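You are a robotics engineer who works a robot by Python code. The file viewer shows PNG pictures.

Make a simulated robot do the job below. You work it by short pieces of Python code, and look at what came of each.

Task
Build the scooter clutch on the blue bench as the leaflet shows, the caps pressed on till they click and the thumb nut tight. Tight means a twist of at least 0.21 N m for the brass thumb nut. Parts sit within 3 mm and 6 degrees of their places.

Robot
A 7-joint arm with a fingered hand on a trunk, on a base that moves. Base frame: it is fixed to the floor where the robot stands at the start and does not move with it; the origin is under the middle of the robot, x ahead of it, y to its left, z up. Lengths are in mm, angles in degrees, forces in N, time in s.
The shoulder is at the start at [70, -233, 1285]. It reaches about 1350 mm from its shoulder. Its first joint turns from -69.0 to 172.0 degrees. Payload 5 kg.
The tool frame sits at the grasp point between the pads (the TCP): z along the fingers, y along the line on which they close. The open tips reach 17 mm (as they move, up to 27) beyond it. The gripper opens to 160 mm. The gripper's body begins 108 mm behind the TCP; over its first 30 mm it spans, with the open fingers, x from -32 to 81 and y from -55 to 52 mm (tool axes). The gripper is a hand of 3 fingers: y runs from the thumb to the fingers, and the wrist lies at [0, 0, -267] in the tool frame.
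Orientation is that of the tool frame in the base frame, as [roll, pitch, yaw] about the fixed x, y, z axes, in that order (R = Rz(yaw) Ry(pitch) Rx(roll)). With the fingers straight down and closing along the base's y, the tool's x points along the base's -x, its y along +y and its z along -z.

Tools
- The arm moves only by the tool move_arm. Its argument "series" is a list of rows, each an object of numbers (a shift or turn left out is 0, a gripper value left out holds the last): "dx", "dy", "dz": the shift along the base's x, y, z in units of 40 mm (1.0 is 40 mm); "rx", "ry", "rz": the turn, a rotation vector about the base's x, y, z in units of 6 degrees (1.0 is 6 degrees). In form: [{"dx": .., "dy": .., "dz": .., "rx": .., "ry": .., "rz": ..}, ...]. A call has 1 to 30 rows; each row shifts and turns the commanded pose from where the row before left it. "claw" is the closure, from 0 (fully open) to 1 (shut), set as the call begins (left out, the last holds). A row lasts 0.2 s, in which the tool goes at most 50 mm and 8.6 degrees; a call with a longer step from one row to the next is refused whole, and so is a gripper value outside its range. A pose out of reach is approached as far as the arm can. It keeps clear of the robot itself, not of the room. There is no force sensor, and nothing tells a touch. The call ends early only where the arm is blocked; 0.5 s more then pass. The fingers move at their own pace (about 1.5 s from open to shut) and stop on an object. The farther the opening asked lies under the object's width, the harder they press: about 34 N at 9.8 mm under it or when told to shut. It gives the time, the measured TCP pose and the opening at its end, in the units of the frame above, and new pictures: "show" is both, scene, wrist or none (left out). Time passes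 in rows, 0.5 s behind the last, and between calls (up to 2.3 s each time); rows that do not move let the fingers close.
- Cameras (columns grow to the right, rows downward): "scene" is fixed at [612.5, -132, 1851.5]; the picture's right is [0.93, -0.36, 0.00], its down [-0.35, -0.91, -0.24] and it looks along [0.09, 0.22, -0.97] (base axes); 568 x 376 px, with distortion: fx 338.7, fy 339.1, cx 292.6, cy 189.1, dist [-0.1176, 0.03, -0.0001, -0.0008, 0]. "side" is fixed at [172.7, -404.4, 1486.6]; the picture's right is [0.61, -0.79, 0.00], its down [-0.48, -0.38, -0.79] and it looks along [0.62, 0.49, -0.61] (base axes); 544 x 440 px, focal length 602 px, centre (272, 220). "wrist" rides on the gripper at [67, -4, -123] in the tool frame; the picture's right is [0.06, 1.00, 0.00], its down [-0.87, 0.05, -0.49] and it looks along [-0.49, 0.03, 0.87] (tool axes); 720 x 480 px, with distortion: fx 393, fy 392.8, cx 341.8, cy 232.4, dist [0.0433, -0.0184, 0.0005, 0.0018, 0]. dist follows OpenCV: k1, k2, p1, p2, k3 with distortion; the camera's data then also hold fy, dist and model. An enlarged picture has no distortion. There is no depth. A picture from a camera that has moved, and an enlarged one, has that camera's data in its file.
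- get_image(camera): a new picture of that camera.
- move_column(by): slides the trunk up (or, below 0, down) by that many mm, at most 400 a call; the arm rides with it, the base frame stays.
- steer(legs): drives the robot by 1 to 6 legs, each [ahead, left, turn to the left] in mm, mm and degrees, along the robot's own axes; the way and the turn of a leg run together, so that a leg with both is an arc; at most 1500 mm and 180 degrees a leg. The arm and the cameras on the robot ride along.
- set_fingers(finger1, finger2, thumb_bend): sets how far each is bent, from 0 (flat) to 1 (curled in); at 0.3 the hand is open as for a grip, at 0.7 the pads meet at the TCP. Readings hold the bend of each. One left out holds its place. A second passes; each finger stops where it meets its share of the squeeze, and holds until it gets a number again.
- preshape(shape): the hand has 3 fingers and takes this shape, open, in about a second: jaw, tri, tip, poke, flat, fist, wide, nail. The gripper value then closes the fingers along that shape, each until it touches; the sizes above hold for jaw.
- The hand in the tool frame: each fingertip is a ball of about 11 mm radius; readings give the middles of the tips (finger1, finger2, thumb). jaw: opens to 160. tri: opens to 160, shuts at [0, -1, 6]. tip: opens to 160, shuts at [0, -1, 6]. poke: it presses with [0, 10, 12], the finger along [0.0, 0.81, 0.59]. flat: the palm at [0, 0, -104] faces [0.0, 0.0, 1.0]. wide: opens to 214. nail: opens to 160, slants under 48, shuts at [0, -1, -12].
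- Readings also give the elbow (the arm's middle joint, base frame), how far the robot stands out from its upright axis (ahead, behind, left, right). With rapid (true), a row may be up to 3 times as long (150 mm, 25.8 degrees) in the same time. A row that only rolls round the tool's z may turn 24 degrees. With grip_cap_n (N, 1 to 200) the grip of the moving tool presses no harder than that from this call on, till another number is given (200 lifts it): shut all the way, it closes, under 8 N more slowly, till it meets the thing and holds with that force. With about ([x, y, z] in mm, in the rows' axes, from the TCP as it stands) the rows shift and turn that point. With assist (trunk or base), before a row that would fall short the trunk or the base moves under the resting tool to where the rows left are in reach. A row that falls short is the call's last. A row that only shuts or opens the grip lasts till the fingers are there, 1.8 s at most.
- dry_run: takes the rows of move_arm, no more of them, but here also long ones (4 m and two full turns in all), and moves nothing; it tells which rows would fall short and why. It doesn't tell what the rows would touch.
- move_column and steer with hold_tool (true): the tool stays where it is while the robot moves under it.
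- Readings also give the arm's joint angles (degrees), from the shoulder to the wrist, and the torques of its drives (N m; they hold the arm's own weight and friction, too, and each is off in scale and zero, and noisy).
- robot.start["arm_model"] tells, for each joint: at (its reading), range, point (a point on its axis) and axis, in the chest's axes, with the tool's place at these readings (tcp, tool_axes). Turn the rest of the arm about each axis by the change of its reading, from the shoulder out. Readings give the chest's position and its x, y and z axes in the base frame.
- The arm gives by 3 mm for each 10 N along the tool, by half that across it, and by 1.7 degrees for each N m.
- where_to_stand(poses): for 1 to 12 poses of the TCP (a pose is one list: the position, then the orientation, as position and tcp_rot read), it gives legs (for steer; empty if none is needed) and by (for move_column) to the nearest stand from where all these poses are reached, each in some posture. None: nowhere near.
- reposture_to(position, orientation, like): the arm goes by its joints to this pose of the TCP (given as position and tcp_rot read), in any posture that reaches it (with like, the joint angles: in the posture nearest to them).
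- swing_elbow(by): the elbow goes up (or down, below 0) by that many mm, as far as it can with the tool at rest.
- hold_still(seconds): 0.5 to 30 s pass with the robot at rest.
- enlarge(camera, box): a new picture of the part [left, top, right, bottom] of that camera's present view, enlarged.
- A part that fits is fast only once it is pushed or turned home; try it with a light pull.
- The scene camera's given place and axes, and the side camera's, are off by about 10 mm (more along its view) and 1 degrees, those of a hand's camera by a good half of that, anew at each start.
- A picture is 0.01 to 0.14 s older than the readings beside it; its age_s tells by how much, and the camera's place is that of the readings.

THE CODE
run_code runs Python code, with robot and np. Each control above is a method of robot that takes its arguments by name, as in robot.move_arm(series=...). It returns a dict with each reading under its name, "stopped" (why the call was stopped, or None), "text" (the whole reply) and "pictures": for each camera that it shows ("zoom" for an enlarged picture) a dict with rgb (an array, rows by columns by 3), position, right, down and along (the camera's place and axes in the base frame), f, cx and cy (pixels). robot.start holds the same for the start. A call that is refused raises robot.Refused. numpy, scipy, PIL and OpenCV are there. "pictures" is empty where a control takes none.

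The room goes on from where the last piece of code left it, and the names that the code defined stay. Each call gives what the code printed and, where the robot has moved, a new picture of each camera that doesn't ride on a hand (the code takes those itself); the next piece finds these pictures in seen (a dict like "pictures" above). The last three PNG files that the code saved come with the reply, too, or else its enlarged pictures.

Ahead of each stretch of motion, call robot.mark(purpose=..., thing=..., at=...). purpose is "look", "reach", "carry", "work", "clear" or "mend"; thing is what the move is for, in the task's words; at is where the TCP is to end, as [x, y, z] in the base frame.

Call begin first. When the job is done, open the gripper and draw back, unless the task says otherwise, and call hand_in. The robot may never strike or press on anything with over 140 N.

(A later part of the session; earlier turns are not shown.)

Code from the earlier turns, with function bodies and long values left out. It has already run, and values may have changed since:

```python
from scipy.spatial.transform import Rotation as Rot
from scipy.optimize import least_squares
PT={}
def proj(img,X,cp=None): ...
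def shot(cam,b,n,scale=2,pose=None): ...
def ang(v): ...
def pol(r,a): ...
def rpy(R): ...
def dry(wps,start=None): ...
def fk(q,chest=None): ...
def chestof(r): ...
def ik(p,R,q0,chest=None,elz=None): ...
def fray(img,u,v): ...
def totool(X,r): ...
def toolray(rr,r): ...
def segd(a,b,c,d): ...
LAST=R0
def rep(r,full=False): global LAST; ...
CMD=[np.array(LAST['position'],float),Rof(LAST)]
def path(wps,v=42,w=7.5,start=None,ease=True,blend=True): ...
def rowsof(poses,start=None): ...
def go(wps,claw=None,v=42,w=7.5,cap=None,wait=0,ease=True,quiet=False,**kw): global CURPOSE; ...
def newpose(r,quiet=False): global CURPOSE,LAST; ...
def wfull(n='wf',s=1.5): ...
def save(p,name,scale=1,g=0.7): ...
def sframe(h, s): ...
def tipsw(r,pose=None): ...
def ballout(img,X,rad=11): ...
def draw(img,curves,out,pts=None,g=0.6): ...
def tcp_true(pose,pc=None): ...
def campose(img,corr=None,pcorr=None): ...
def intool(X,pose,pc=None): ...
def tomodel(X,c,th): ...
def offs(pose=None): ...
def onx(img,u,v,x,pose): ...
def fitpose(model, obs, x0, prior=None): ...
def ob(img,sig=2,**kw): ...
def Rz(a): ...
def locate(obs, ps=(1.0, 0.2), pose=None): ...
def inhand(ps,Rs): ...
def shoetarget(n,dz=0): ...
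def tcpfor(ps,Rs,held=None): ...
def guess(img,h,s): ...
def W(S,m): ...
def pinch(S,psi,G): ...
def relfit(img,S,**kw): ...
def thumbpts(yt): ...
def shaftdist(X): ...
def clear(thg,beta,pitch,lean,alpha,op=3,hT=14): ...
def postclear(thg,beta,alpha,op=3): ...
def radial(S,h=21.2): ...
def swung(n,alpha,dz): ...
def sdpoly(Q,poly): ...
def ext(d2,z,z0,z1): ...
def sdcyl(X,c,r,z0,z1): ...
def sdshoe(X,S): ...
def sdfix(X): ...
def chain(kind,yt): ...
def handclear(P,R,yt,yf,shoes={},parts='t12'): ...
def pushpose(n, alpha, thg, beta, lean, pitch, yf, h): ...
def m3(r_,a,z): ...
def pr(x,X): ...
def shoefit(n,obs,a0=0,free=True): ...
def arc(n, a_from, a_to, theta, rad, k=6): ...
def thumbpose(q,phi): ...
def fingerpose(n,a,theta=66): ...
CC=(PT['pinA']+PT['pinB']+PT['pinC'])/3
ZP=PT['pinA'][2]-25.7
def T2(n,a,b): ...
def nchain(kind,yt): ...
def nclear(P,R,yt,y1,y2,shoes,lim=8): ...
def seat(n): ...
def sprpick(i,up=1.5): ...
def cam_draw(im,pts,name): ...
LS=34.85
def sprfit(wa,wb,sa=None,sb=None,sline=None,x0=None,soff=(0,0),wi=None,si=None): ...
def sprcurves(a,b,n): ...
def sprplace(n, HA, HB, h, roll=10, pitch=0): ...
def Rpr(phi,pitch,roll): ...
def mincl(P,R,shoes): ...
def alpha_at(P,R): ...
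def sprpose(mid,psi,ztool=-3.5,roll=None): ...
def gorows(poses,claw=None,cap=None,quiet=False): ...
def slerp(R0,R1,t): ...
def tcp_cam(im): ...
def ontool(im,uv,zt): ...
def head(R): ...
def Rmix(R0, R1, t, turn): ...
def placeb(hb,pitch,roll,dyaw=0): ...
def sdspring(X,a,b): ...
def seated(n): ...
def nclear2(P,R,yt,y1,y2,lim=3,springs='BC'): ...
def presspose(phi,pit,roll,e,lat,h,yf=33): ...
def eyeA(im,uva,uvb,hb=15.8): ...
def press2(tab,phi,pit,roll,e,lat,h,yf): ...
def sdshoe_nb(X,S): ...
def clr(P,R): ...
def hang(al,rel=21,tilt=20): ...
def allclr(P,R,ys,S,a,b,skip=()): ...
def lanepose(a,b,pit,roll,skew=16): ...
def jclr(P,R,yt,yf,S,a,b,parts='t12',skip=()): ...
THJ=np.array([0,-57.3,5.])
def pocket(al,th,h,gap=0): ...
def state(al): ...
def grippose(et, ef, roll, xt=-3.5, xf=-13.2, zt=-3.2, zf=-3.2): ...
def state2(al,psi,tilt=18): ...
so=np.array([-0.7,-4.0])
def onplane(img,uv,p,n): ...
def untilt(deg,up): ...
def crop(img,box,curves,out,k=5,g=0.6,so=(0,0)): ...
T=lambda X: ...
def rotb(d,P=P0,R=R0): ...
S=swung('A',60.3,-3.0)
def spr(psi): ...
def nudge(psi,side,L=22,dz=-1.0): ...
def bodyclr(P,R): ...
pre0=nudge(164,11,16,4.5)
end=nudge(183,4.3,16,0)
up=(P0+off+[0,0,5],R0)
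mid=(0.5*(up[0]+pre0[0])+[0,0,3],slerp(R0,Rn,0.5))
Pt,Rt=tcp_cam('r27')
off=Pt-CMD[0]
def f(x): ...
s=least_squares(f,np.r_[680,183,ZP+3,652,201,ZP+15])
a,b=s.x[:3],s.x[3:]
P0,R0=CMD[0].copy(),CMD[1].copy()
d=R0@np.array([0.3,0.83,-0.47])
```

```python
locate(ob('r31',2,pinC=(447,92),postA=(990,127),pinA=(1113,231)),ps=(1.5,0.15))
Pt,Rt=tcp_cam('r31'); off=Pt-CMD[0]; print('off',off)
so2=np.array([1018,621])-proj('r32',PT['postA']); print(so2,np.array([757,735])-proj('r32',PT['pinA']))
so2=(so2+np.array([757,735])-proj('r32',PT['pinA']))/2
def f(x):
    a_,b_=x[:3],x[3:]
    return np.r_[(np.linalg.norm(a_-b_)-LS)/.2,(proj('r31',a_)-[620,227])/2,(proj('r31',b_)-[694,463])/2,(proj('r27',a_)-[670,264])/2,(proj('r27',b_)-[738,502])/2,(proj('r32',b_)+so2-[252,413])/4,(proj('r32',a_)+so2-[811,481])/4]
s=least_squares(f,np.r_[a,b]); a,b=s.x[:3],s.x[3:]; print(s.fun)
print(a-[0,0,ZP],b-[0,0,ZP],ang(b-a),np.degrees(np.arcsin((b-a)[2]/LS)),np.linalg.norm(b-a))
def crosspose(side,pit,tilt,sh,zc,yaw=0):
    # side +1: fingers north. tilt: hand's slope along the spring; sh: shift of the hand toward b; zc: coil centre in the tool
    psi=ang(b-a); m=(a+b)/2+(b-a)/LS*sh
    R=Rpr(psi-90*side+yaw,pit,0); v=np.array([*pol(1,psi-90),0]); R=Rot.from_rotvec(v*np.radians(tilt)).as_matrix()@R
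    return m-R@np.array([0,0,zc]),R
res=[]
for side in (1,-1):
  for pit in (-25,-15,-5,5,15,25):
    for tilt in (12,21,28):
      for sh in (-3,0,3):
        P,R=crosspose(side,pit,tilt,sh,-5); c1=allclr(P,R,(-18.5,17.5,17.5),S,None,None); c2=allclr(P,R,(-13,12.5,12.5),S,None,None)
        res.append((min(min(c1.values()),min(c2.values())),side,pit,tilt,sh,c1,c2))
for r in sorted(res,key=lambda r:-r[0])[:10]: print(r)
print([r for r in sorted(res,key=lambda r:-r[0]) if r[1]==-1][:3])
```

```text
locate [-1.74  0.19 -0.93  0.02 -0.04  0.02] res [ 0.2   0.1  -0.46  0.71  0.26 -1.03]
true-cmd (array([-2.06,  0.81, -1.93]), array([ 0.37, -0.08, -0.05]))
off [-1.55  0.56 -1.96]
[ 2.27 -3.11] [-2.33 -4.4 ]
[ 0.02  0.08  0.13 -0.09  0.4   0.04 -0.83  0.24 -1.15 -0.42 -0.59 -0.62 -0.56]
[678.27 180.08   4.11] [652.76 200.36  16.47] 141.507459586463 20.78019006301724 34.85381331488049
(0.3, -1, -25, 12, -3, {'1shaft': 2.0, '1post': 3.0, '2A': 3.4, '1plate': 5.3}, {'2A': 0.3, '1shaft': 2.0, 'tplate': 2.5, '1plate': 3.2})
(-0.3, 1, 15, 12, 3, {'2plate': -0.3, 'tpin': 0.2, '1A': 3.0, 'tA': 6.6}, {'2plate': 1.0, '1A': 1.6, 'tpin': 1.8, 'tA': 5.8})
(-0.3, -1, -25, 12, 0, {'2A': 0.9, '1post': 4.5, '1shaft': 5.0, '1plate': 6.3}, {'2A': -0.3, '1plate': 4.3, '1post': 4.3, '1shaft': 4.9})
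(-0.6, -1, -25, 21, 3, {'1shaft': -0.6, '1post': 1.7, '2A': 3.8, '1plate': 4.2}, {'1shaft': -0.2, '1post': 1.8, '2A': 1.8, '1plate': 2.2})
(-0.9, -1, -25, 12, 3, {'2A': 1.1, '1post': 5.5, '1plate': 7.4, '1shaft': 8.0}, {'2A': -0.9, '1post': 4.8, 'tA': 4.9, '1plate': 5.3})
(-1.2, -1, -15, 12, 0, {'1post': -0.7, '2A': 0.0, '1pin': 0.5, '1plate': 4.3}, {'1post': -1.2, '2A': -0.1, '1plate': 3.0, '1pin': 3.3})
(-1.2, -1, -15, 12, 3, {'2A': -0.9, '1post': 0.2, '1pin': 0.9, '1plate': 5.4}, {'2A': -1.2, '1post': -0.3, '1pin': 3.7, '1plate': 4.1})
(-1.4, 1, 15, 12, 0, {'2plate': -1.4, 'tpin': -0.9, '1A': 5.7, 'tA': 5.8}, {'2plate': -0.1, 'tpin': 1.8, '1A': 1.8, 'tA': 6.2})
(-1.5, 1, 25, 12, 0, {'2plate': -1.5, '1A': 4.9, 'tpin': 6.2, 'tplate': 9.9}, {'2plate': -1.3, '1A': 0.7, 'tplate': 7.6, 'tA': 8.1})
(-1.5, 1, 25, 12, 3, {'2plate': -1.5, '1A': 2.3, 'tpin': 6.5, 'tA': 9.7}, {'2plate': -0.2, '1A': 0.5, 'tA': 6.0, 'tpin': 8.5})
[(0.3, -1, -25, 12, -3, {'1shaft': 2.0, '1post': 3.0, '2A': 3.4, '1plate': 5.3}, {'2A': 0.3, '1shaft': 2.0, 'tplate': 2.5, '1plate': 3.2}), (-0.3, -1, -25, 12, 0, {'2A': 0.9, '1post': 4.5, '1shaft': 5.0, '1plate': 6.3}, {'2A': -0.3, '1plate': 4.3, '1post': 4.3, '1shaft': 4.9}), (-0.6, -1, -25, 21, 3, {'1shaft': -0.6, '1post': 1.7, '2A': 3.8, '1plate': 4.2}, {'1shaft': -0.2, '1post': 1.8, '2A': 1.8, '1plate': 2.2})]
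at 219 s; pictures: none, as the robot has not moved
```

```python
bH=b.copy(); S=swung('A',60.3,-2.6)
def spr(psi,tilt=20.8): 
    d=np.array([*pol(np.cos(np.radians(tilt)),psi),np.sin(np.radians(tilt))]); return bH-d*LS,bH
def thp(an,phi,h=18,rad=23.5):
    q=np.array([*(bH[:2]+pol(rad,an)),ZP+h]); R=Rpr(phi,10,0); return q-R@THJ,R
P0,R0=CMD[0].copy(),CMD[1].copy()
hovT=thp(276,172,36)
w=[(P0+[-8,-4,22],slerp(R0,hovT[1],0.15)),((P0+hovT[0])/2+[0,0,22],slerp(R0,hovT[1],0.6)),hovT]
for P,R in path(w,v=14,w=5): print(P,jclr(P,R,-57.3,55.7,S,*spr(141.5)),allclr(P,R,(-24.2,22.7,22.7),S,*spr(141.5)))
print()
for an,phi,psi in ((276,172,141.5),(287,178,141.5),(300,186,155),(315,194,170),(329,200,184)):
    print(an,jclr(*thp(an,phi),-57.3,55.7,S,*spr(psi)))
dry(w+[thp(276,172),thp(329,200)])
```

```text
[671.   199.92 858.75] {'1pin': 6.5, '1A': 7.0, '2A': 18.1, '1B': 22.2, '1plate': 23.6} {'1sA': 13.2, '1pin': 13.3, '2sA': 15.7, '2A': 16.1}
[666.75 197.79 870.45] {'1pin': 16.8, '1A': 17.4, '2A': 28.0, '1B': 29.9, 'tplate': 30.7} {'tsA': 23.6, '1pin': 23.9, '1sA': 23.9, '1A': 26.5}
[661.85 196.53 875.58] {'1A': 21.7, '1pin': 24.4, 'tplate': 29.2, '2A': 31.9, 'tC': 35.0} {'tsA': 24.8, '1pin': 26.1, '1sA': 29.2, '1A': 29.4}
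[656.56 195.81 876.67] {'1A': 23.1, 'tplate': 27.2, '1pin': 30.3, '2A': 32.9, 'tC': 33.4} {'tsA': 23.6, '1pin': 25.8, '1A': 27.8, 'tA': 27.9}
[651.27 195.09 877.76] {'1A': 25.4, 'tplate': 26.0, 'tsA': 30.2, 'tC': 31.7, 'tpin': 33.2} {'tsA': 23.1, '1pin': 26.1, 'tA': 26.4, '1A': 27.6}
[645.98 194.36 878.85] {'tplate': 25.7, 'tsA': 27.1, '1A': 28.4, 'tC': 30.6, 'tpin': 31.3} {'tsA': 23.5, 'tA': 26.0, '1pin': 27.8, '1A': 28.6}
[640.69 193.64 879.94] {'tsA': 24.7, 'tplate': 26.5, 'tC': 30.4, 'tpin': 30.6, '1A': 32.2} {'tsA': 25.0, 'tA': 26.6, '1A': 29.7, '1pin': 30.7}
[635.22 192.85 880.7 ] {'tsA': 22.7, 'tplate': 27.9, 'tA': 30.8, 'tC': 30.9, 'tpin': 32.1} {'tsA': 27.1, 'tA': 27.9, '1A': 30.3, '2A': 34.1}
[627.65 191.22 877.46] {'tsA': 17.2, 'tA': 24.9, 'tplate': 26.2, 'tC': 30.4, 'tpin': 33.3} {'tsA': 26.1, 'tA': 26.5, '1A': 27.8, '2A': 31.3}
[620.07 189.6  874.22] {'tsA': 12.9, 'tA': 19.9, 'tplate': 25.2, 'tC': 32.4, 'tpost': 35.2} {'tA': 25.2, 'tsA': 26.5, '1A': 28.1, '2A': 30.5}
[612.5  187.97 870.99] {'tsA': 10.6, 'tA': 16.5, 'tplate': 24.8, 'tpost': 29.2, 'tshaft': 32.6} {'tA': 23.0, 'tsA': 27.6, '1A': 30.3, '2A': 31.7}
[604.92 186.35 867.75] {'tsA': 11.0, 'tA': 15.4, 'tpost': 24.4, 'tplate': 24.6, 'tpin': 25.4} {'tA': 20.8, 'tpin': 28.8, 'tsA': 29.1, '1A': 34.5}
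[600.38 185.37 865.8 ] {'tsA': 12.5, 'tA': 16.0, 'tpin': 20.9, 'tpost': 22.5, 'tplate': 24.5} {'tA': 19.6, 'tpin': 26.7, 'tsA': 29.8, 'tpost': 36.0}
[598.48 184.96 864.99] {'tsA': 13.4, 'tA': 15.3, 'tpin': 19.1, 'tpost': 21.9, 'tplate': 24.5} {'tA': 19.1, 'tpin': 26.0, 'tsA': 30.4, 'tpost': 36.5}

276 {'tsA': 2.1, 'tA': 5.8, 'tplate': 6.5, 'tpost': 16.2, 'tpin': 16.6}
287 {'tsA': -1.0, 'tplate': 6.5, 'tA': 9.0, 'tpost': 16.2, 'tpin': 18.7}
300 {'tsA': -0.2, 'tplate': 6.5, 'tA': 9.1, 'tpost': 18.0, 'tpin': 22.5}
315 {'tsA': -0.2, 'tplate': 6.5, 'tA': 9.2, 'tpost': 22.1, 'tpin': 28.4}
329 {'tsA': -0.2, 'tplate': 6.6, 'tA': 9.6, 'tpost': 27.2, 'tC': 32.7}
every row is in reach
fingertips at the last pose, as now bent (base frame): [[600.0, 147.0, 853.0], [591.0, 175.0, 854.0], [638.0, 177.0, 863.0]]
at 219 s; pictures: scene, side
```

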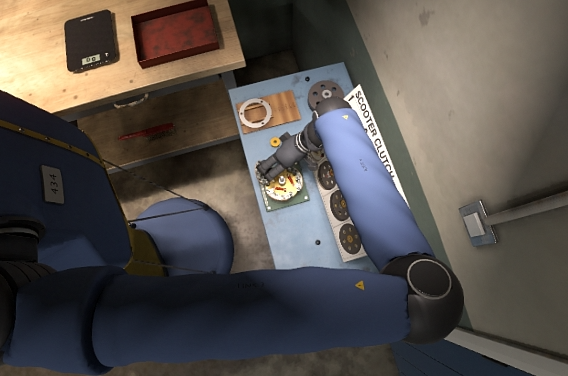

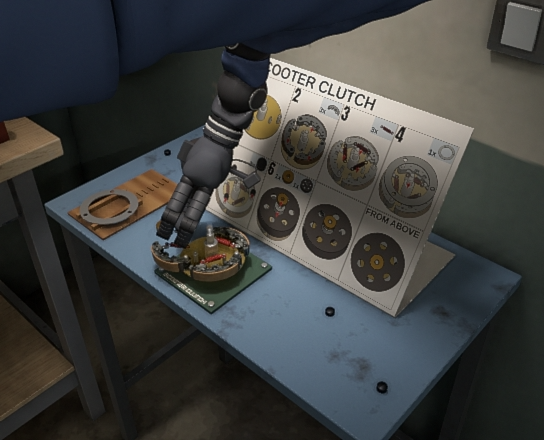

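```python
hovT=thp(273,172,32)
w=[(P0+[-8,-4,22],slerp(R0,hovT[1],0.15)),((P0+hovT[0])/2+[0,0,22],slerp(R0,hovT[1],0.6)),(hovT[0]+[0.7,0.3,1],hovT[1])]
robot.mark(purpose='mend',thing='spring',at=[float(x) for x in thp(329,200)[0]])
ps_=path(w,v=14,w=5)
gorows(ps_[:2],quiet=True); gorows(ps_[2:],claw=1-90/160,cap=20)
shot('wrist',[0,0,400,330],'r33',1.7); shot('side',[140,210,220,275],'r34',2)
```

```text
p121 read-cmd [-1.15  0.51 -1.45] [ 0.37  0.01 -0.08]
t 223.5 pos [596.0, 185.7, 860.7] rot [-170.0, 0.4, -97.8] gap 89.5 stopped None
 q [93.9, 16.5, -123.0, 134.6, -70.4, -27.0, 40.9] tau [44.14, -0.92, 12.5, -0.56, -0.36, 0.19, 0.06]
 tips [[14.5, 54.8, 6.4], [-15.5, 55.1, 6.1], [-0.4, -56.7, 5.4]] bend [0.48, 0.48, 0.48] elbow [779.4, -94.8, 1405.7]
  p122 read-cmd [-1.95  0.53 -1.29] [ 0.4  -0.05  0.2 ]
at 224 s; pictures: scene, side, r33.png, r34.png
```

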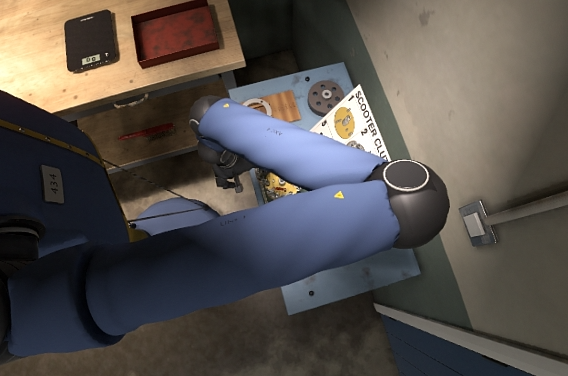

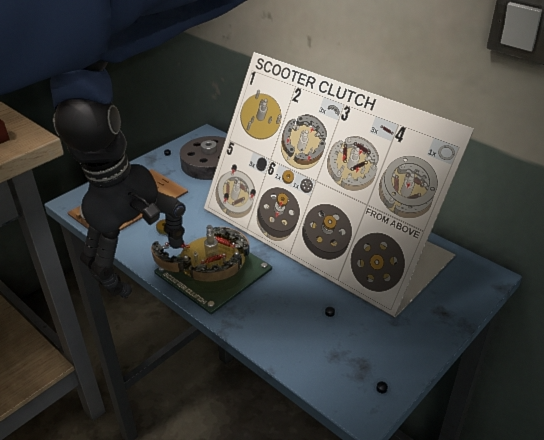

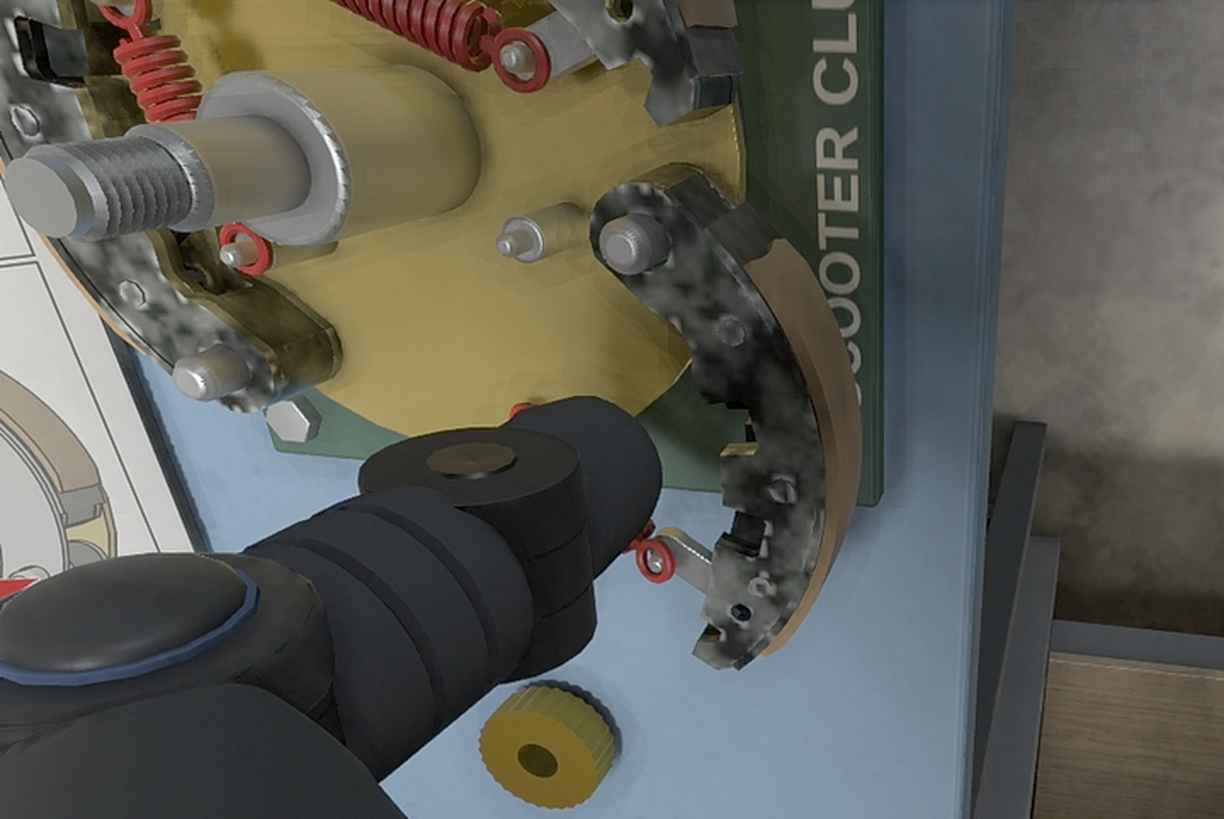

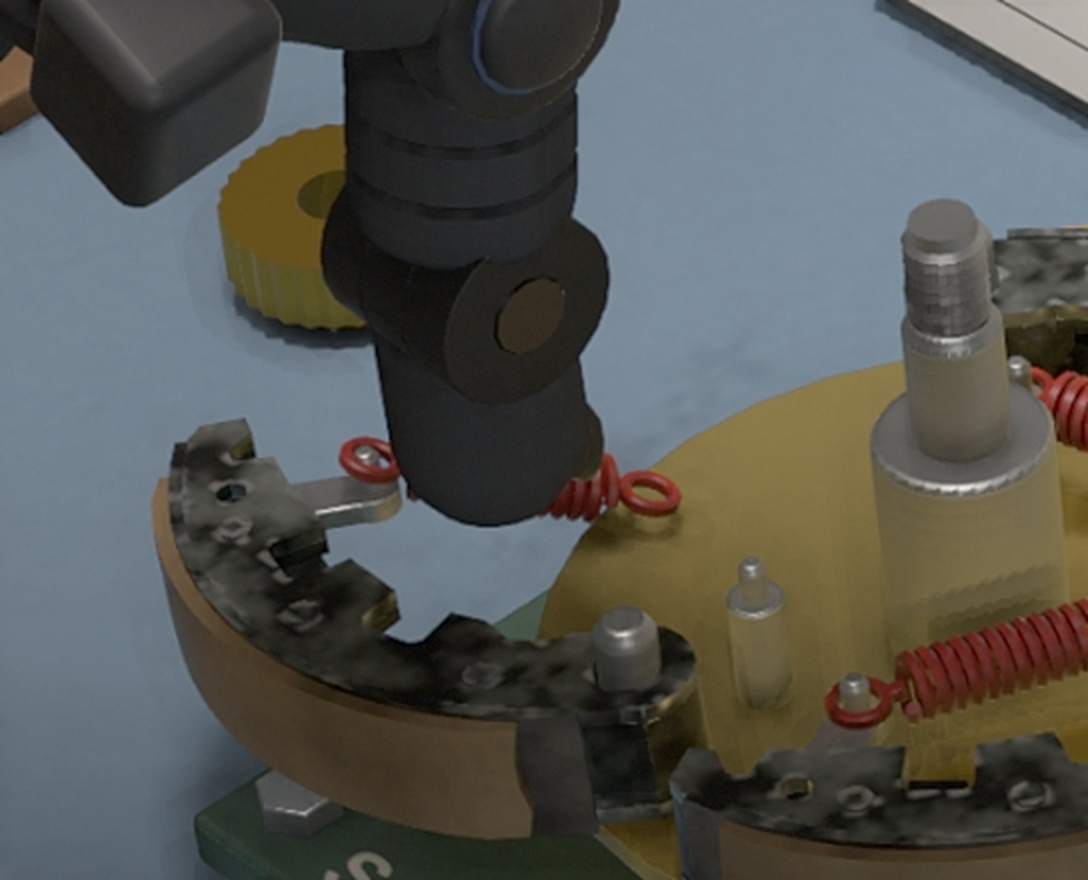

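```python
locate(ob('r33',2,pinC=(193,382),postA=(504,247),pinA=(620,248),postC=(227,257),tabB=(509,58)),ps=(1.5,0.15))
Pt,Rt=tcp_cam('r33'); offt=Pt+Rt@THJ-(CMD[0]+CMD[1]@THJ); print(offt, Pt+Rt@THJ-[0,0,ZP])
P1,R1=thp(274,172); P1=P1-offt; c0=CMD[0].copy()
w=[(thp(an,phi)[0]-offt,thp(an,phi)[1]) for an,phi in ((287,178),(300,186),(315,194),(329,200))]
rows=[(c0+(P1-c0)*t,R1) for t in (0.35,0.7,0.92,1)]+path(w,v=3,w=2.2,start=(P1,R1)); print(len(rows))
gorows(rows)
shot('wrist',[0,0,400,330],'r35',1.7); shot('side',[140,210,220,275],'r36',2)
```

```text
locate [ 1.18 -0.18  1.01  0.   -0.01  0.  ] res [-1.02  0.38  0.24 -0.26  0.03  0.17  1.16 -0.3  -0.52  0.05]
true-cmd (array([-0.78,  0.35, -0.29]), array([ 0.4 , -0.07,  0.2 ]))
[-1.34  0.66 -0.66] [653.35 177.85  32.34]
19
t 227.5 pos [619.3, 169.0, 845.7] rot [-170.0, 0.2, -70.0] gap 89.5 stopped None
 q [92.2, 24.3, -124.4, 133.2, -63.2, -30.8, 1.1] tau [43.31, -0.44, 12.95, 0.31, 0.14, -0.06, 0.04]
 tips [[14.5, 54.8, 6.4], [-15.5, 55.1, 6.1], [-0.4, -56.7, 5.4]] bend [0.48, 0.48, 0.48] elbow [767.8, -173.3, 1392.6]
  p123 read-cmd [-1.11  1.   -1.95] [0.19 0.07 0.  ]
at 228 s; pictures: scene, side, r35.png, r36.png
```

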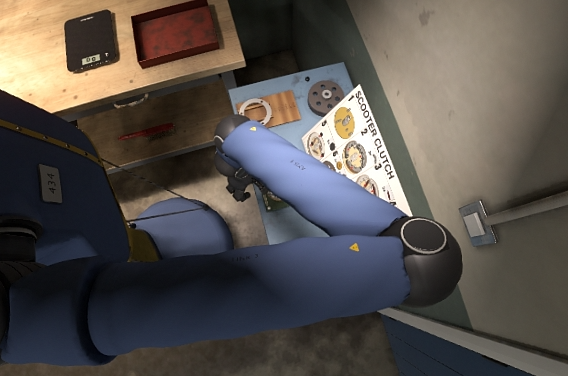

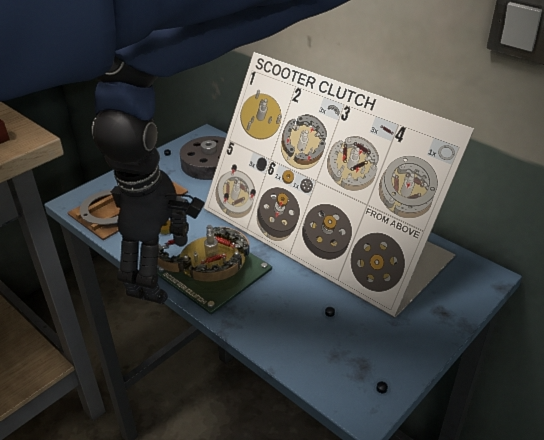

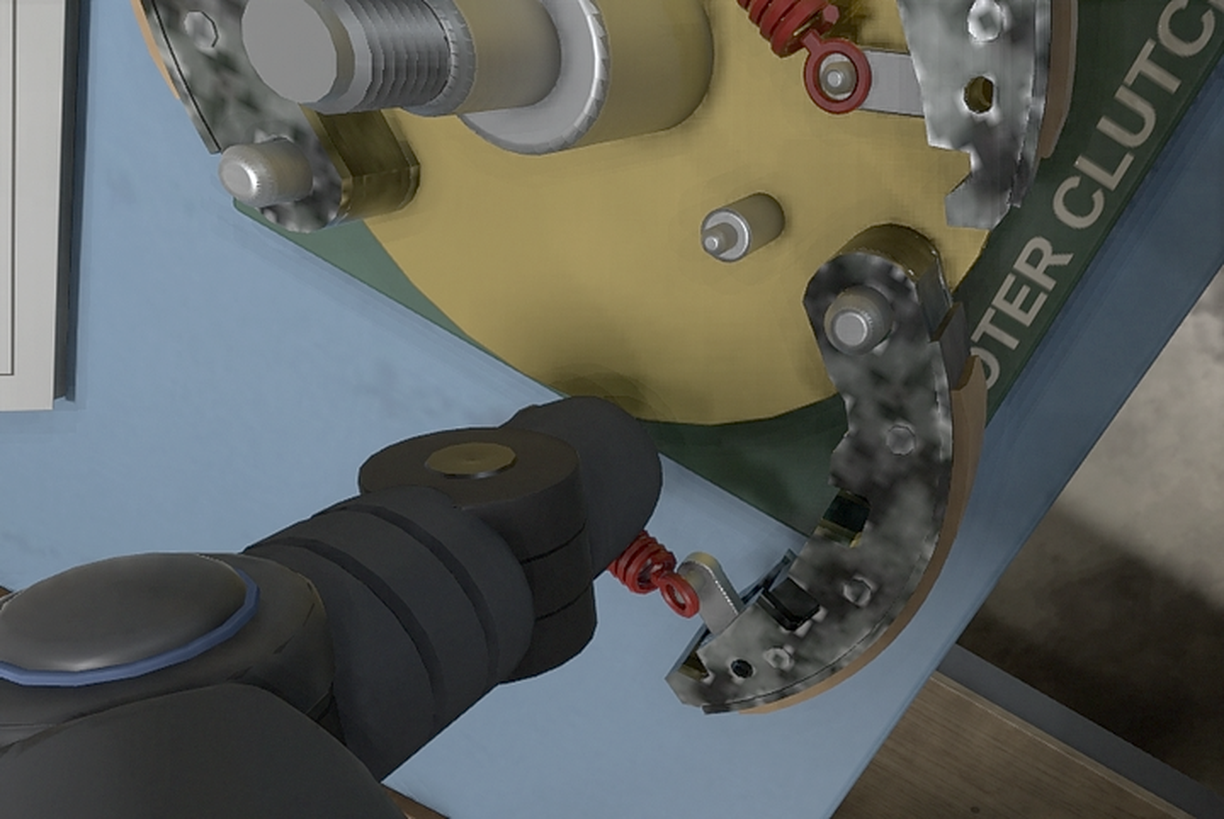

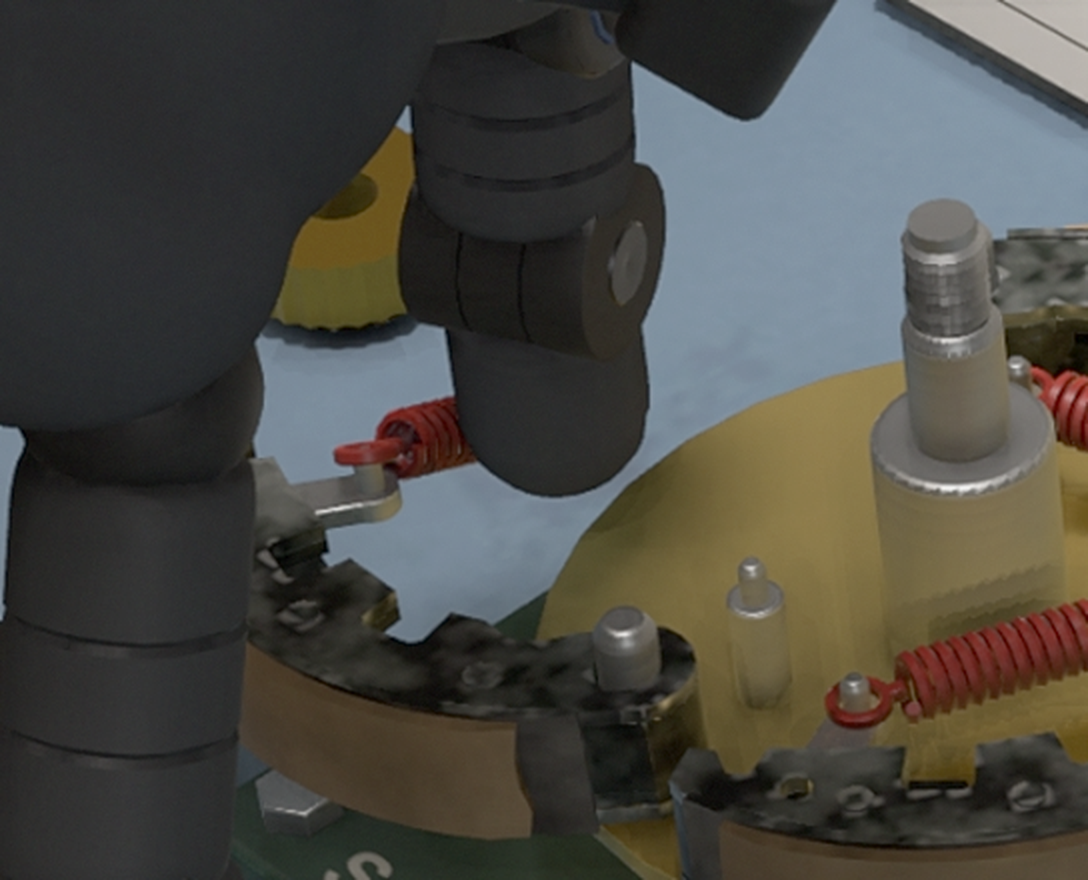

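```python
shot('wrist',[170,190,290,270],'r37',1.7); shot('side',[158,232,188,252],'r38',2)
```

```text
at 228 s; pictures: r37.png, r38.png
```

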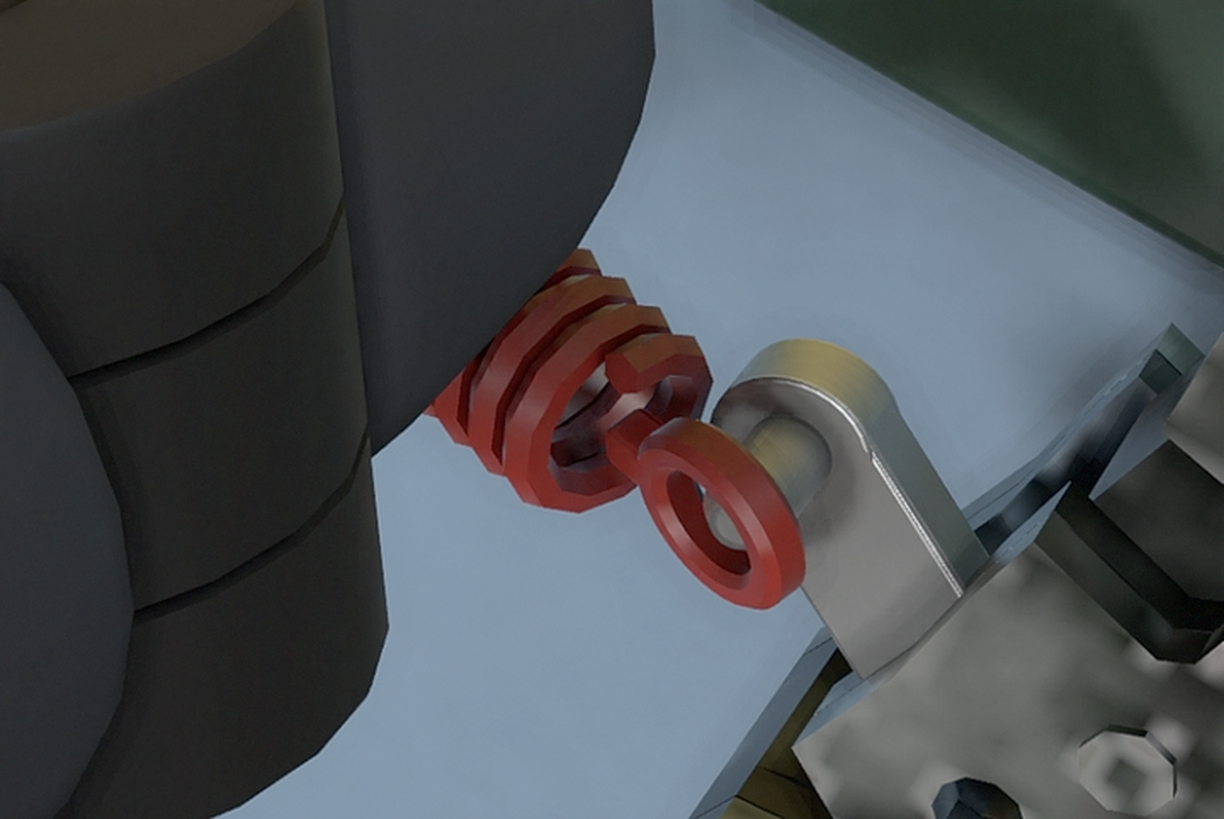

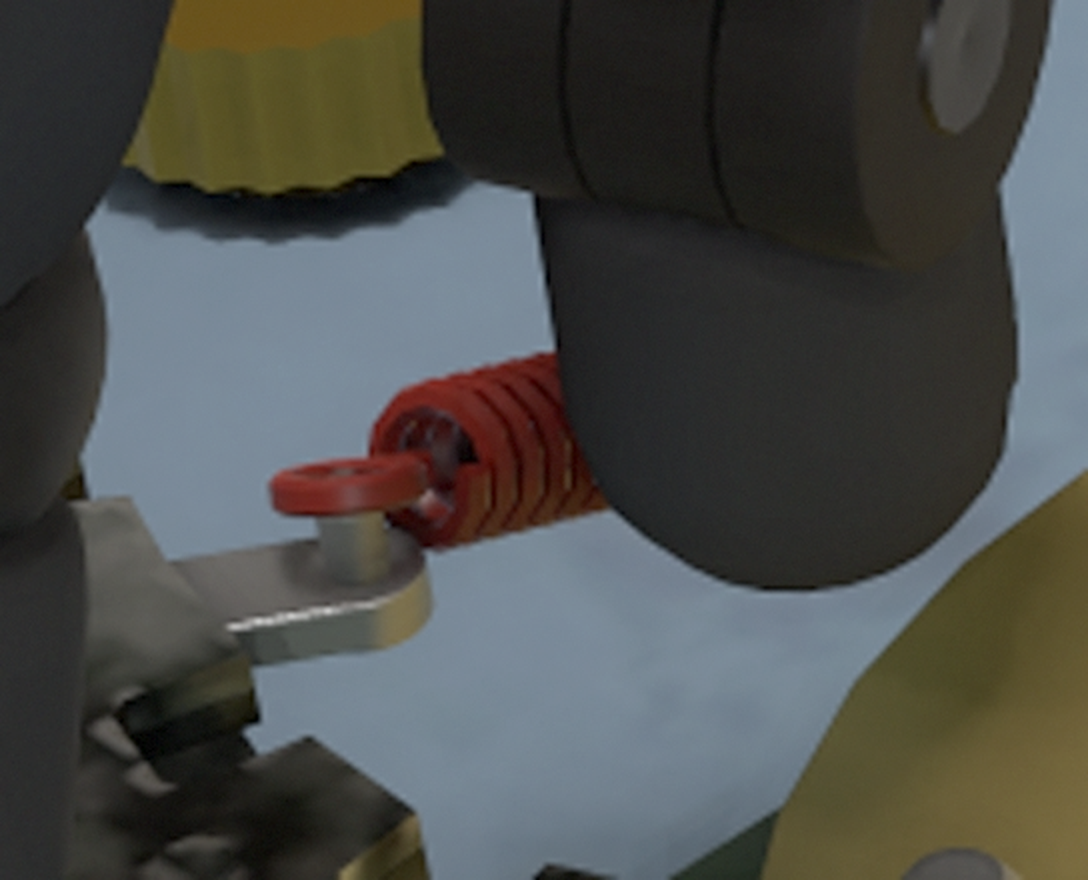

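```python
locate(ob('r35',2,pinC=(237,178),postA=(711,242),pinA=(849,327),tabB=(835,77)),ps=(1.5,0.15))
Pt,Rt=tcp_cam('r35'); off=Pt-CMD[0]; print('off',off,'thumb',Pt+Rt@THJ-[0,0,ZP])
so8=np.array([-0.7,-4.0])
def lineres(img,A,B,q,so_=(0,0)):
    A_,B_=proj(img,A)+so_,proj(img,B)+so_; d=(B_-A_)/np.linalg.norm(B_-A_); return (np.array(q)-A_)@np.array([-d[1],d[0]])
def f(x):
    a_,b_=x[:3],x[3:]
    return np.r_[(np.linalg.norm(a_-b_)-LS)/.2,(proj('r37',b_)-[722,514])/5,(proj('r36',b_)+so8-[366,453])/2,lineres('r36',a_,b_,(462,431),so8)/2,lineres('r37',a_,b_,(505,332))/6,lineres('r37',a_,b_,(605,420))/6]
s=least_squares(f,np.r_[spr(184)[0],bH]); a,b=s.x[:3],s.x[3:]; print(s.fun)
print(a-[0,0,ZP],b-[0,0,ZP],ang(b-a),np.degrees(np.arcsin((b-a)[2]/LS)))
def crosspose(side,pit,tilt,sh,zc,yaw=0):
    psi=ang(b-a)%360; m=(a+b)/2+(b-a)/LS*sh
    R=Rpr(psi-90*side+yaw,pit,0); v=np.array([*pol(1,psi-90),0]); R=Rot.from_rotvec(v*np.radians(tilt)).as_matrix()@R
    return m-R@np.array([0,0,zc]),R
res=[]
for side in (1,-1):
  for pit in (-25,-15,-5,5,15,25):
    for tilt in (15,22):
      for sh in (-2,0):
        P,R=crosspose(side,pit,tilt,sh,-6); c1=allclr(P,R,(-20.5,19.5,19.5),S,None,None); c2=allclr(P,R,(-14,13,13),S,None,None)
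        res.append((min(min(c1.values()),min(c2.values())),side,pit,tilt,sh,c1,c2))
for sd in (1,-1):
    for r in [r for r in sorted(res,key=lambda r:-r[0]) if r[1]==sd][:5]: print(r)
```

```text
locate [ 0.46 -0.08 -0.06 -0.01  0.01 -0.01] res [ 0.2  -0.32 -0.29 -0.08  0.72  0.37 -0.61 -0.02]
true-cmd (array([-0.65,  0.91, -2.01]), array([ 0.18,  0.08, -0.01]))
off [-1.66  1.13 -0.74] thumb [672.6  188.7   17.91]
[ 0.   -0.   -0.57 -0.75 -0.57  0.   -0.29  0.55]
[683.49 205.85  -0.46] [653.19 201.76  16.27] -172.31039030740408 28.683013431328064
(-5.8, 1, 5, 22, -2, {'1A': -5.8, 'tshaft': -4.5, 'tplate': 1.6, 'tpost': 4.6}, {'1A': -4.8, 'tshaft': -3.4, 'tplate': 3.5, 'tpost': 8.4})
(-7.0, 1, 5, 15, -2, {'1A': -7.0, 'tshaft': -4.9, 'tplate': 2.1, 'tpost': 3.1}, {'1A': -6.4, 'tshaft': -4.3, 'tplate': 4.0, 'tpost': 7.0})
(-7.0, 1, 5, 22, 0, {'1A': -7.0, 'tshaft': -4.3, 'tplate': 2.5, 'tpost': 3.3}, {'1A': -5.6, 'tshaft': -4.4, 'tplate': 4.3, 'tpost': 7.8})
(-7.1, 1, 15, 22, -2, {'1A': -7.1, 'tplate': 3.8, 'tshaft': 5.7, 'tpost': 11.1}, {'1A': -6.7, 'tplate': 5.6, 'tshaft': 8.0, 'tA': 9.8})
(-7.6, 1, 15, 15, -2, {'1A': -7.6, 'tplate': 4.4, 'tshaft': 5.0, 'tpost': 9.3}, {'1A': -7.6, 'tplate': 6.3, 'tshaft': 7.0, 'tA': 8.9})
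(0.4, -1, -15, 22, -2, {'1plate': 0.4, '1C': 3.9, '1pin': 4.4, 'tA': 5.9}, {'2A': 0.4, '1plate': 1.8, '1C': 3.1, '1pin': 5.5})
(0.2, -1, -25, 22, -2, {'1plate': 3.0, '1C': 3.5, '1pin': 4.3, 'tA': 4.5}, {'2A': 0.2, '1plate': 4.2, 'tA': 5.0, '1C': 5.1})
(-0.2, -1, -15, 22, 0, {'1plate': 0.9, 'tA': 4.2, '1C': 5.6, '2A': 5.8}, {'2A': -0.2, '1plate': 2.5, 'tA': 4.5, '1C': 5.1})
(-0.3, -1, -25, 22, 0, {'tA': 2.8, '1plate': 3.3, '1C': 5.4, '2A': 5.6}, {'2A': -0.3, 'tA': 3.2, '1plate': 4.8, '1C': 6.8})
(-0.9, -1, -15, 15, -2, {'1plate': 2.5, '2A': 5.1, 'tA': 5.8, '1C': 6.0}, {'2A': -0.9, '1plate': 3.5, 'tA': 5.9, '1C': 5.9})
at 228 s; pictures: none, as the robot has not moved
```

```python
Pg,Rg=crosspose(-1,-20,26,-2.5,-5.5); print(Pg,head(Rg),rpy(Rg),allclr(Pg,Rg,(-21.5,20.5,20.5),S,a,b),allclr(Pg,Rg,(-14,13,13),S,None,None),bodyclr(Pg,Rg))
P0,R0=CMD[0].copy(),CMD[1].copy()
hov=Pg-Rg[:,2]*14+[1.2,-0.5,1]
w=[(P0+[0,-4,2],R0),(P0+[3,-4,22],Rmix(R0,Rg,0.05,78)),(0.5*(P0+hov)+[0,0,40],Rmix(R0,Rg,0.5,78)),(hov+[0,3,16],Rmix(R0,Rg,0.93,78)),(hov,Rg)]
ps_=path(w[1:],v=16,w=6.5,start=w[0])
for P,R in ps_: print(P,jclr(P+off,R,-57.3,55.7,S,a,b),allclr(P+off,R,(-21.5,20.5,20.5),S,a,b),bodyclr(P,R))
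dry(w+[(Pg,Rg)])
```

```text
[668.52 201.93 836.08] 286.7549715522442 [160.    26.     7.69] {'1plate': 0.5, '1C': 1.5, '1pin': 2.0, 'tA': 5.9} {'2A': 1.7, '1C': 2.0, '1plate': 2.4, '1pin': 4.3} {'shaft': 73, 'leaf': 54}
[621.56 164.   857.3 ] {'tsA': 9.5, 'tA': 13.6, 'tplate': 15.5, 'tpost': 27.1, 'tshaft': 31.8} {'tA': 9.9, 'tpin': 14.2, '1A': 15.6, '2A': 16.6} {'shaft': 67, 'leaf': 200}
[624.11 164.68 870.19] {'tsA': 16.2, 'tA': 19.0, 'tplate': 27.2, 'tpost': 35.0, 'tshaft': 36.3} {'tpin': 20.3, '1A': 21.6, 'tA': 22.3, '1pin': 22.5} {'shaft': 73, 'leaf': 197}
[627.76 168.22 873.  ] {'tsA': 14.9, 'tA': 18.6, 'tplate': 29.2, '1B': 34.6, '1A': 37.3} {'1pin': 18.0, '1A': 21.8, '1B': 23.8, '2A': 24.3} {'shaft': 70, 'leaf': 184}
[631.4  171.75 875.8 ] {'tsA': 15.6, 'tA': 20.0, '1B': 28.6, 'tplate': 32.7, '1A': 32.8} {'1pin': 15.8, '1A': 23.6, '2A': 26.5, '1B': 26.7} {'shaft': 68, 'leaf': 172}
[635.04 175.28 878.6 ] {'tsA': 18.2, 'tA': 22.9, '1B': 23.3, '1A': 28.8, '1pin': 32.1} {'1pin': 16.4, '1A': 26.3, 'tA': 28.9, '2A': 29.4} {'shaft': 67, 'leaf': 159}
[638.68 178.82 881.41] {'1B': 19.4, 'tsA': 22.0, 'tA': 23.8, '1A': 25.9, '1pin': 26.0} {'1pin': 19.1, '1A': 28.9, 'tA': 30.0, 'tsA': 30.8} {'shaft': 67, 'leaf': 147}
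[642.33 182.35 884.21] {'1B': 17.7, '1pin': 20.9, '1A': 24.2, 'tA': 25.1, 'tsA': 26.5} {'1pin': 23.4, 'tA': 30.9, 'tsA': 31.7, '1A': 31.8} {'shaft': 68, 'leaf': 136}
[645.97 185.88 887.02] {'1B': 17.0, '1pin': 17.4, '1A': 23.6, 'tA': 27.4, '1sB': 29.9} {'1pin': 27.9, '1shaft': 29.1, 'tA': 32.6, 'tsA': 33.2} {'shaft': 70, 'leaf': 125}
[649.96 189.42 886.25] {'1pin': 13.8, '1B': 17.0, '1A': 22.0, '1sB': 25.4, 'tA': 27.7} {'1shaft': 23.2, '1pin': 30.0, 'tsA': 31.2, 'tA': 31.5} {'shaft': 71, 'leaf': 114}
[654.25 192.96 882.57] {'1pin': 10.6, '1B': 15.8, '1shaft': 18.4, '1sB': 19.0, '1A': 19.7} {'1shaft': 17.7, 'tsA': 27.2, 'tA': 28.6, '1pin': 31.0} {'shaft': 71, 'leaf': 102}
[658.53 196.5  878.89] {'1shaft': 7.1, '1pin': 10.6, '1B': 13.0, '1post': 14.5, '1sB': 15.9} {'1shaft': 7.1, 'tsA': 24.3, 'tA': 26.9, '1A': 32.5} {'shaft': 72, 'leaf': 92}
[662.81 200.04 875.2 ] {'1shaft': 0.6, '1post': 10.7, '2pin': 14.2, '1pin': 14.6, '1B': 15.9} {'1shaft': 5.5, 'tsA': 23.0, 'tA': 25.1, '2shaft': 28.7} {'shaft': 75, 'leaf': 83}
[667.1  203.58 871.52] {'1shaft': -6.5, '1post': 10.8, '2pin': 12.7, '2shaft': 16.8, '1B': 20.8} {'1shaft': 12.6, 'tA': 22.1, 'tsA': 22.7, '2shaft': 22.9} {'shaft': 79, 'leaf': 74}
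[671.38 207.12 867.84] {'1shaft': -3.4, '2shaft': 3.7, '1post': 14.8, '2pin': 14.9, '2post': 16.7} {'1shaft': 20.2, 'tA': 20.3, '2shaft': 21.7, '1pin': 22.4} {'shaft': 85, 'leaf': 67}
[674.8  209.37 861.83] {'2shaft': 0.2, '1shaft': 2.2, '1post': 9.5, '1sC': 10.3, '2post': 12.8} {'1pin': 14.1, 'tA': 17.6, '1C': 19.2, '2sA': 19.7} {'shaft': 88, 'leaf': 60}
[674.8  207.66 852.7 ] {'2shaft': -0.1, '1shaft': 1.9, '1sC': 2.9, '1post': 3.1, '1C': 6.4} {'1pin': 6.2, '1C': 10.5, 'tA': 12.9, '2sA': 13.3} {'shaft': 85, 'leaf': 56}
[674.8  206.94 848.9 ] {'2shaft': -1.0, '1sC': 0.5, '1post': 0.6, '1shaft': 2.1, '1pin': 3.9} {'1pin': 3.6, '1C': 7.1, '2sA': 11.1, '1sA': 12.0} {'shaft': 84, 'leaf': 55}
every row is in reach
fingertips at the last pose, as now bent (base frame): [[694.0, 152.0, 840.0], [667.0, 149.0, 853.0], [650.0, 253.0, 813.0]]
at 228 s; pictures: scene, side
```

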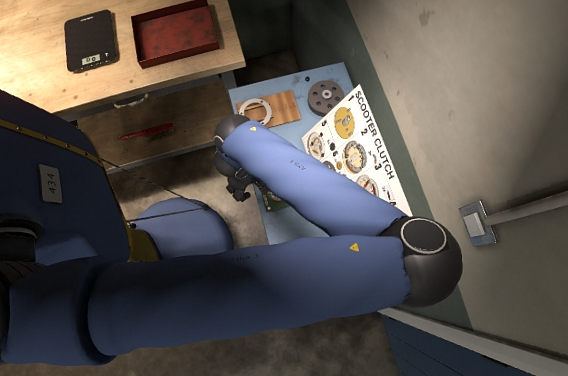

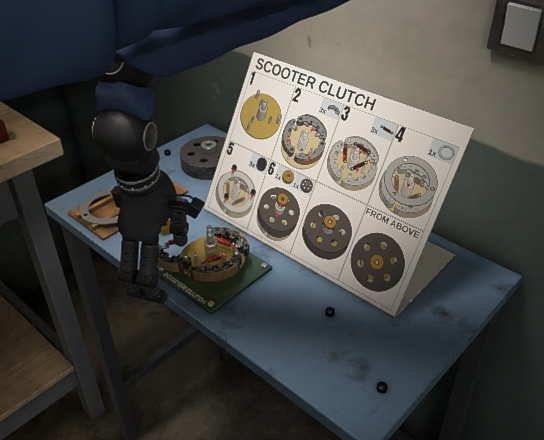

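```python
Pg,Rg=crosspose(-1,-24,24,-2,-5.3,yaw=-4); print(Pg,head(Rg),allclr(Pg,Rg,(-19.5,18.5,18.5),S,a,b),allclr(Pg,Rg,(-14,13,13),S,None,None))
hov=Pg-Rg[:,2]*15+[1.2,-0.5,1]
w=[(P0+[3,-4,22],Rmix(R0,Rg,0.05,78)),(0.5*(P0+hov)+[0,4,42],Rmix(R0,Rg,0.5,78)),(hov+[-2,6,18],Rmix(R0,Rg,0.93,78)),(hov,Rg)]
ps_=path(w,v=16,w=6.5,start=(P0+[0,-4,2],R0))
print([min(allclr(P+off,R,(-19.5,18.5,18.5),S,a,b).values()) for P,R in ps_])
robot.mark(purpose='reach',thing='spring',at=[float(x) for x in Pg])
gorows([(P0+[0,-1.5,0],R0),(P0+[0,-4,2],R0),ps_[0]],quiet=True)
shot('side',[140,210,220,275],'r39',2)
gorows(ps_[1:],claw=1-16/160)
shot('wrist',[200,60,530,330],'r40',1.7); shot('side',[140,210,220,275],'r41',2)
```

```text
[668.28 201.62 836.6 ] 284.39970905947007 {'1plate': 2.4, '2sA': 3.3, '2A': 4.7, 'tsA': 4.9} {'2A': 0.2, '1plate': 3.7, '1C': 5.8, 'tA': 6.6}
[9.5, 19.9, 17.2, 16.5, 18.7, 22.8, 28.1, 31.8, 27.6, 20.2, 13.7, 13.8, 21.0, 21.7, 16.9, 12.0, 9.6]
  p124 read-cmd [-2.55  1.2  -1.27] [ 0.29 -0.06  0.16]
t 232.1 pos [671.8, 209.2, 848.6] rot [154.8, 24.2, 3.3] gap 15.8 stopped None
 q [97.1, 2.0, -130.3, 98.7, -73.6, 26.7, -92.5] tau [52.93, 1.13, 13.36, -5.54, -1.3, 0.88, 0.07]
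 tips [[14.6, 19.3, -11.0], [-15.3, 19.0, -11.2], [0.1, -20.4, -13.3]] bend [0.71, 0.71, 0.57] elbow [773.3, 41.8, 1432.6]
  p125 read-cmd [-2.78  1.25 -1.35] [ 0.51  0.29 -0.25]
at 232 s; pictures: scene, side, r39.png, r40.png, r41.png
```

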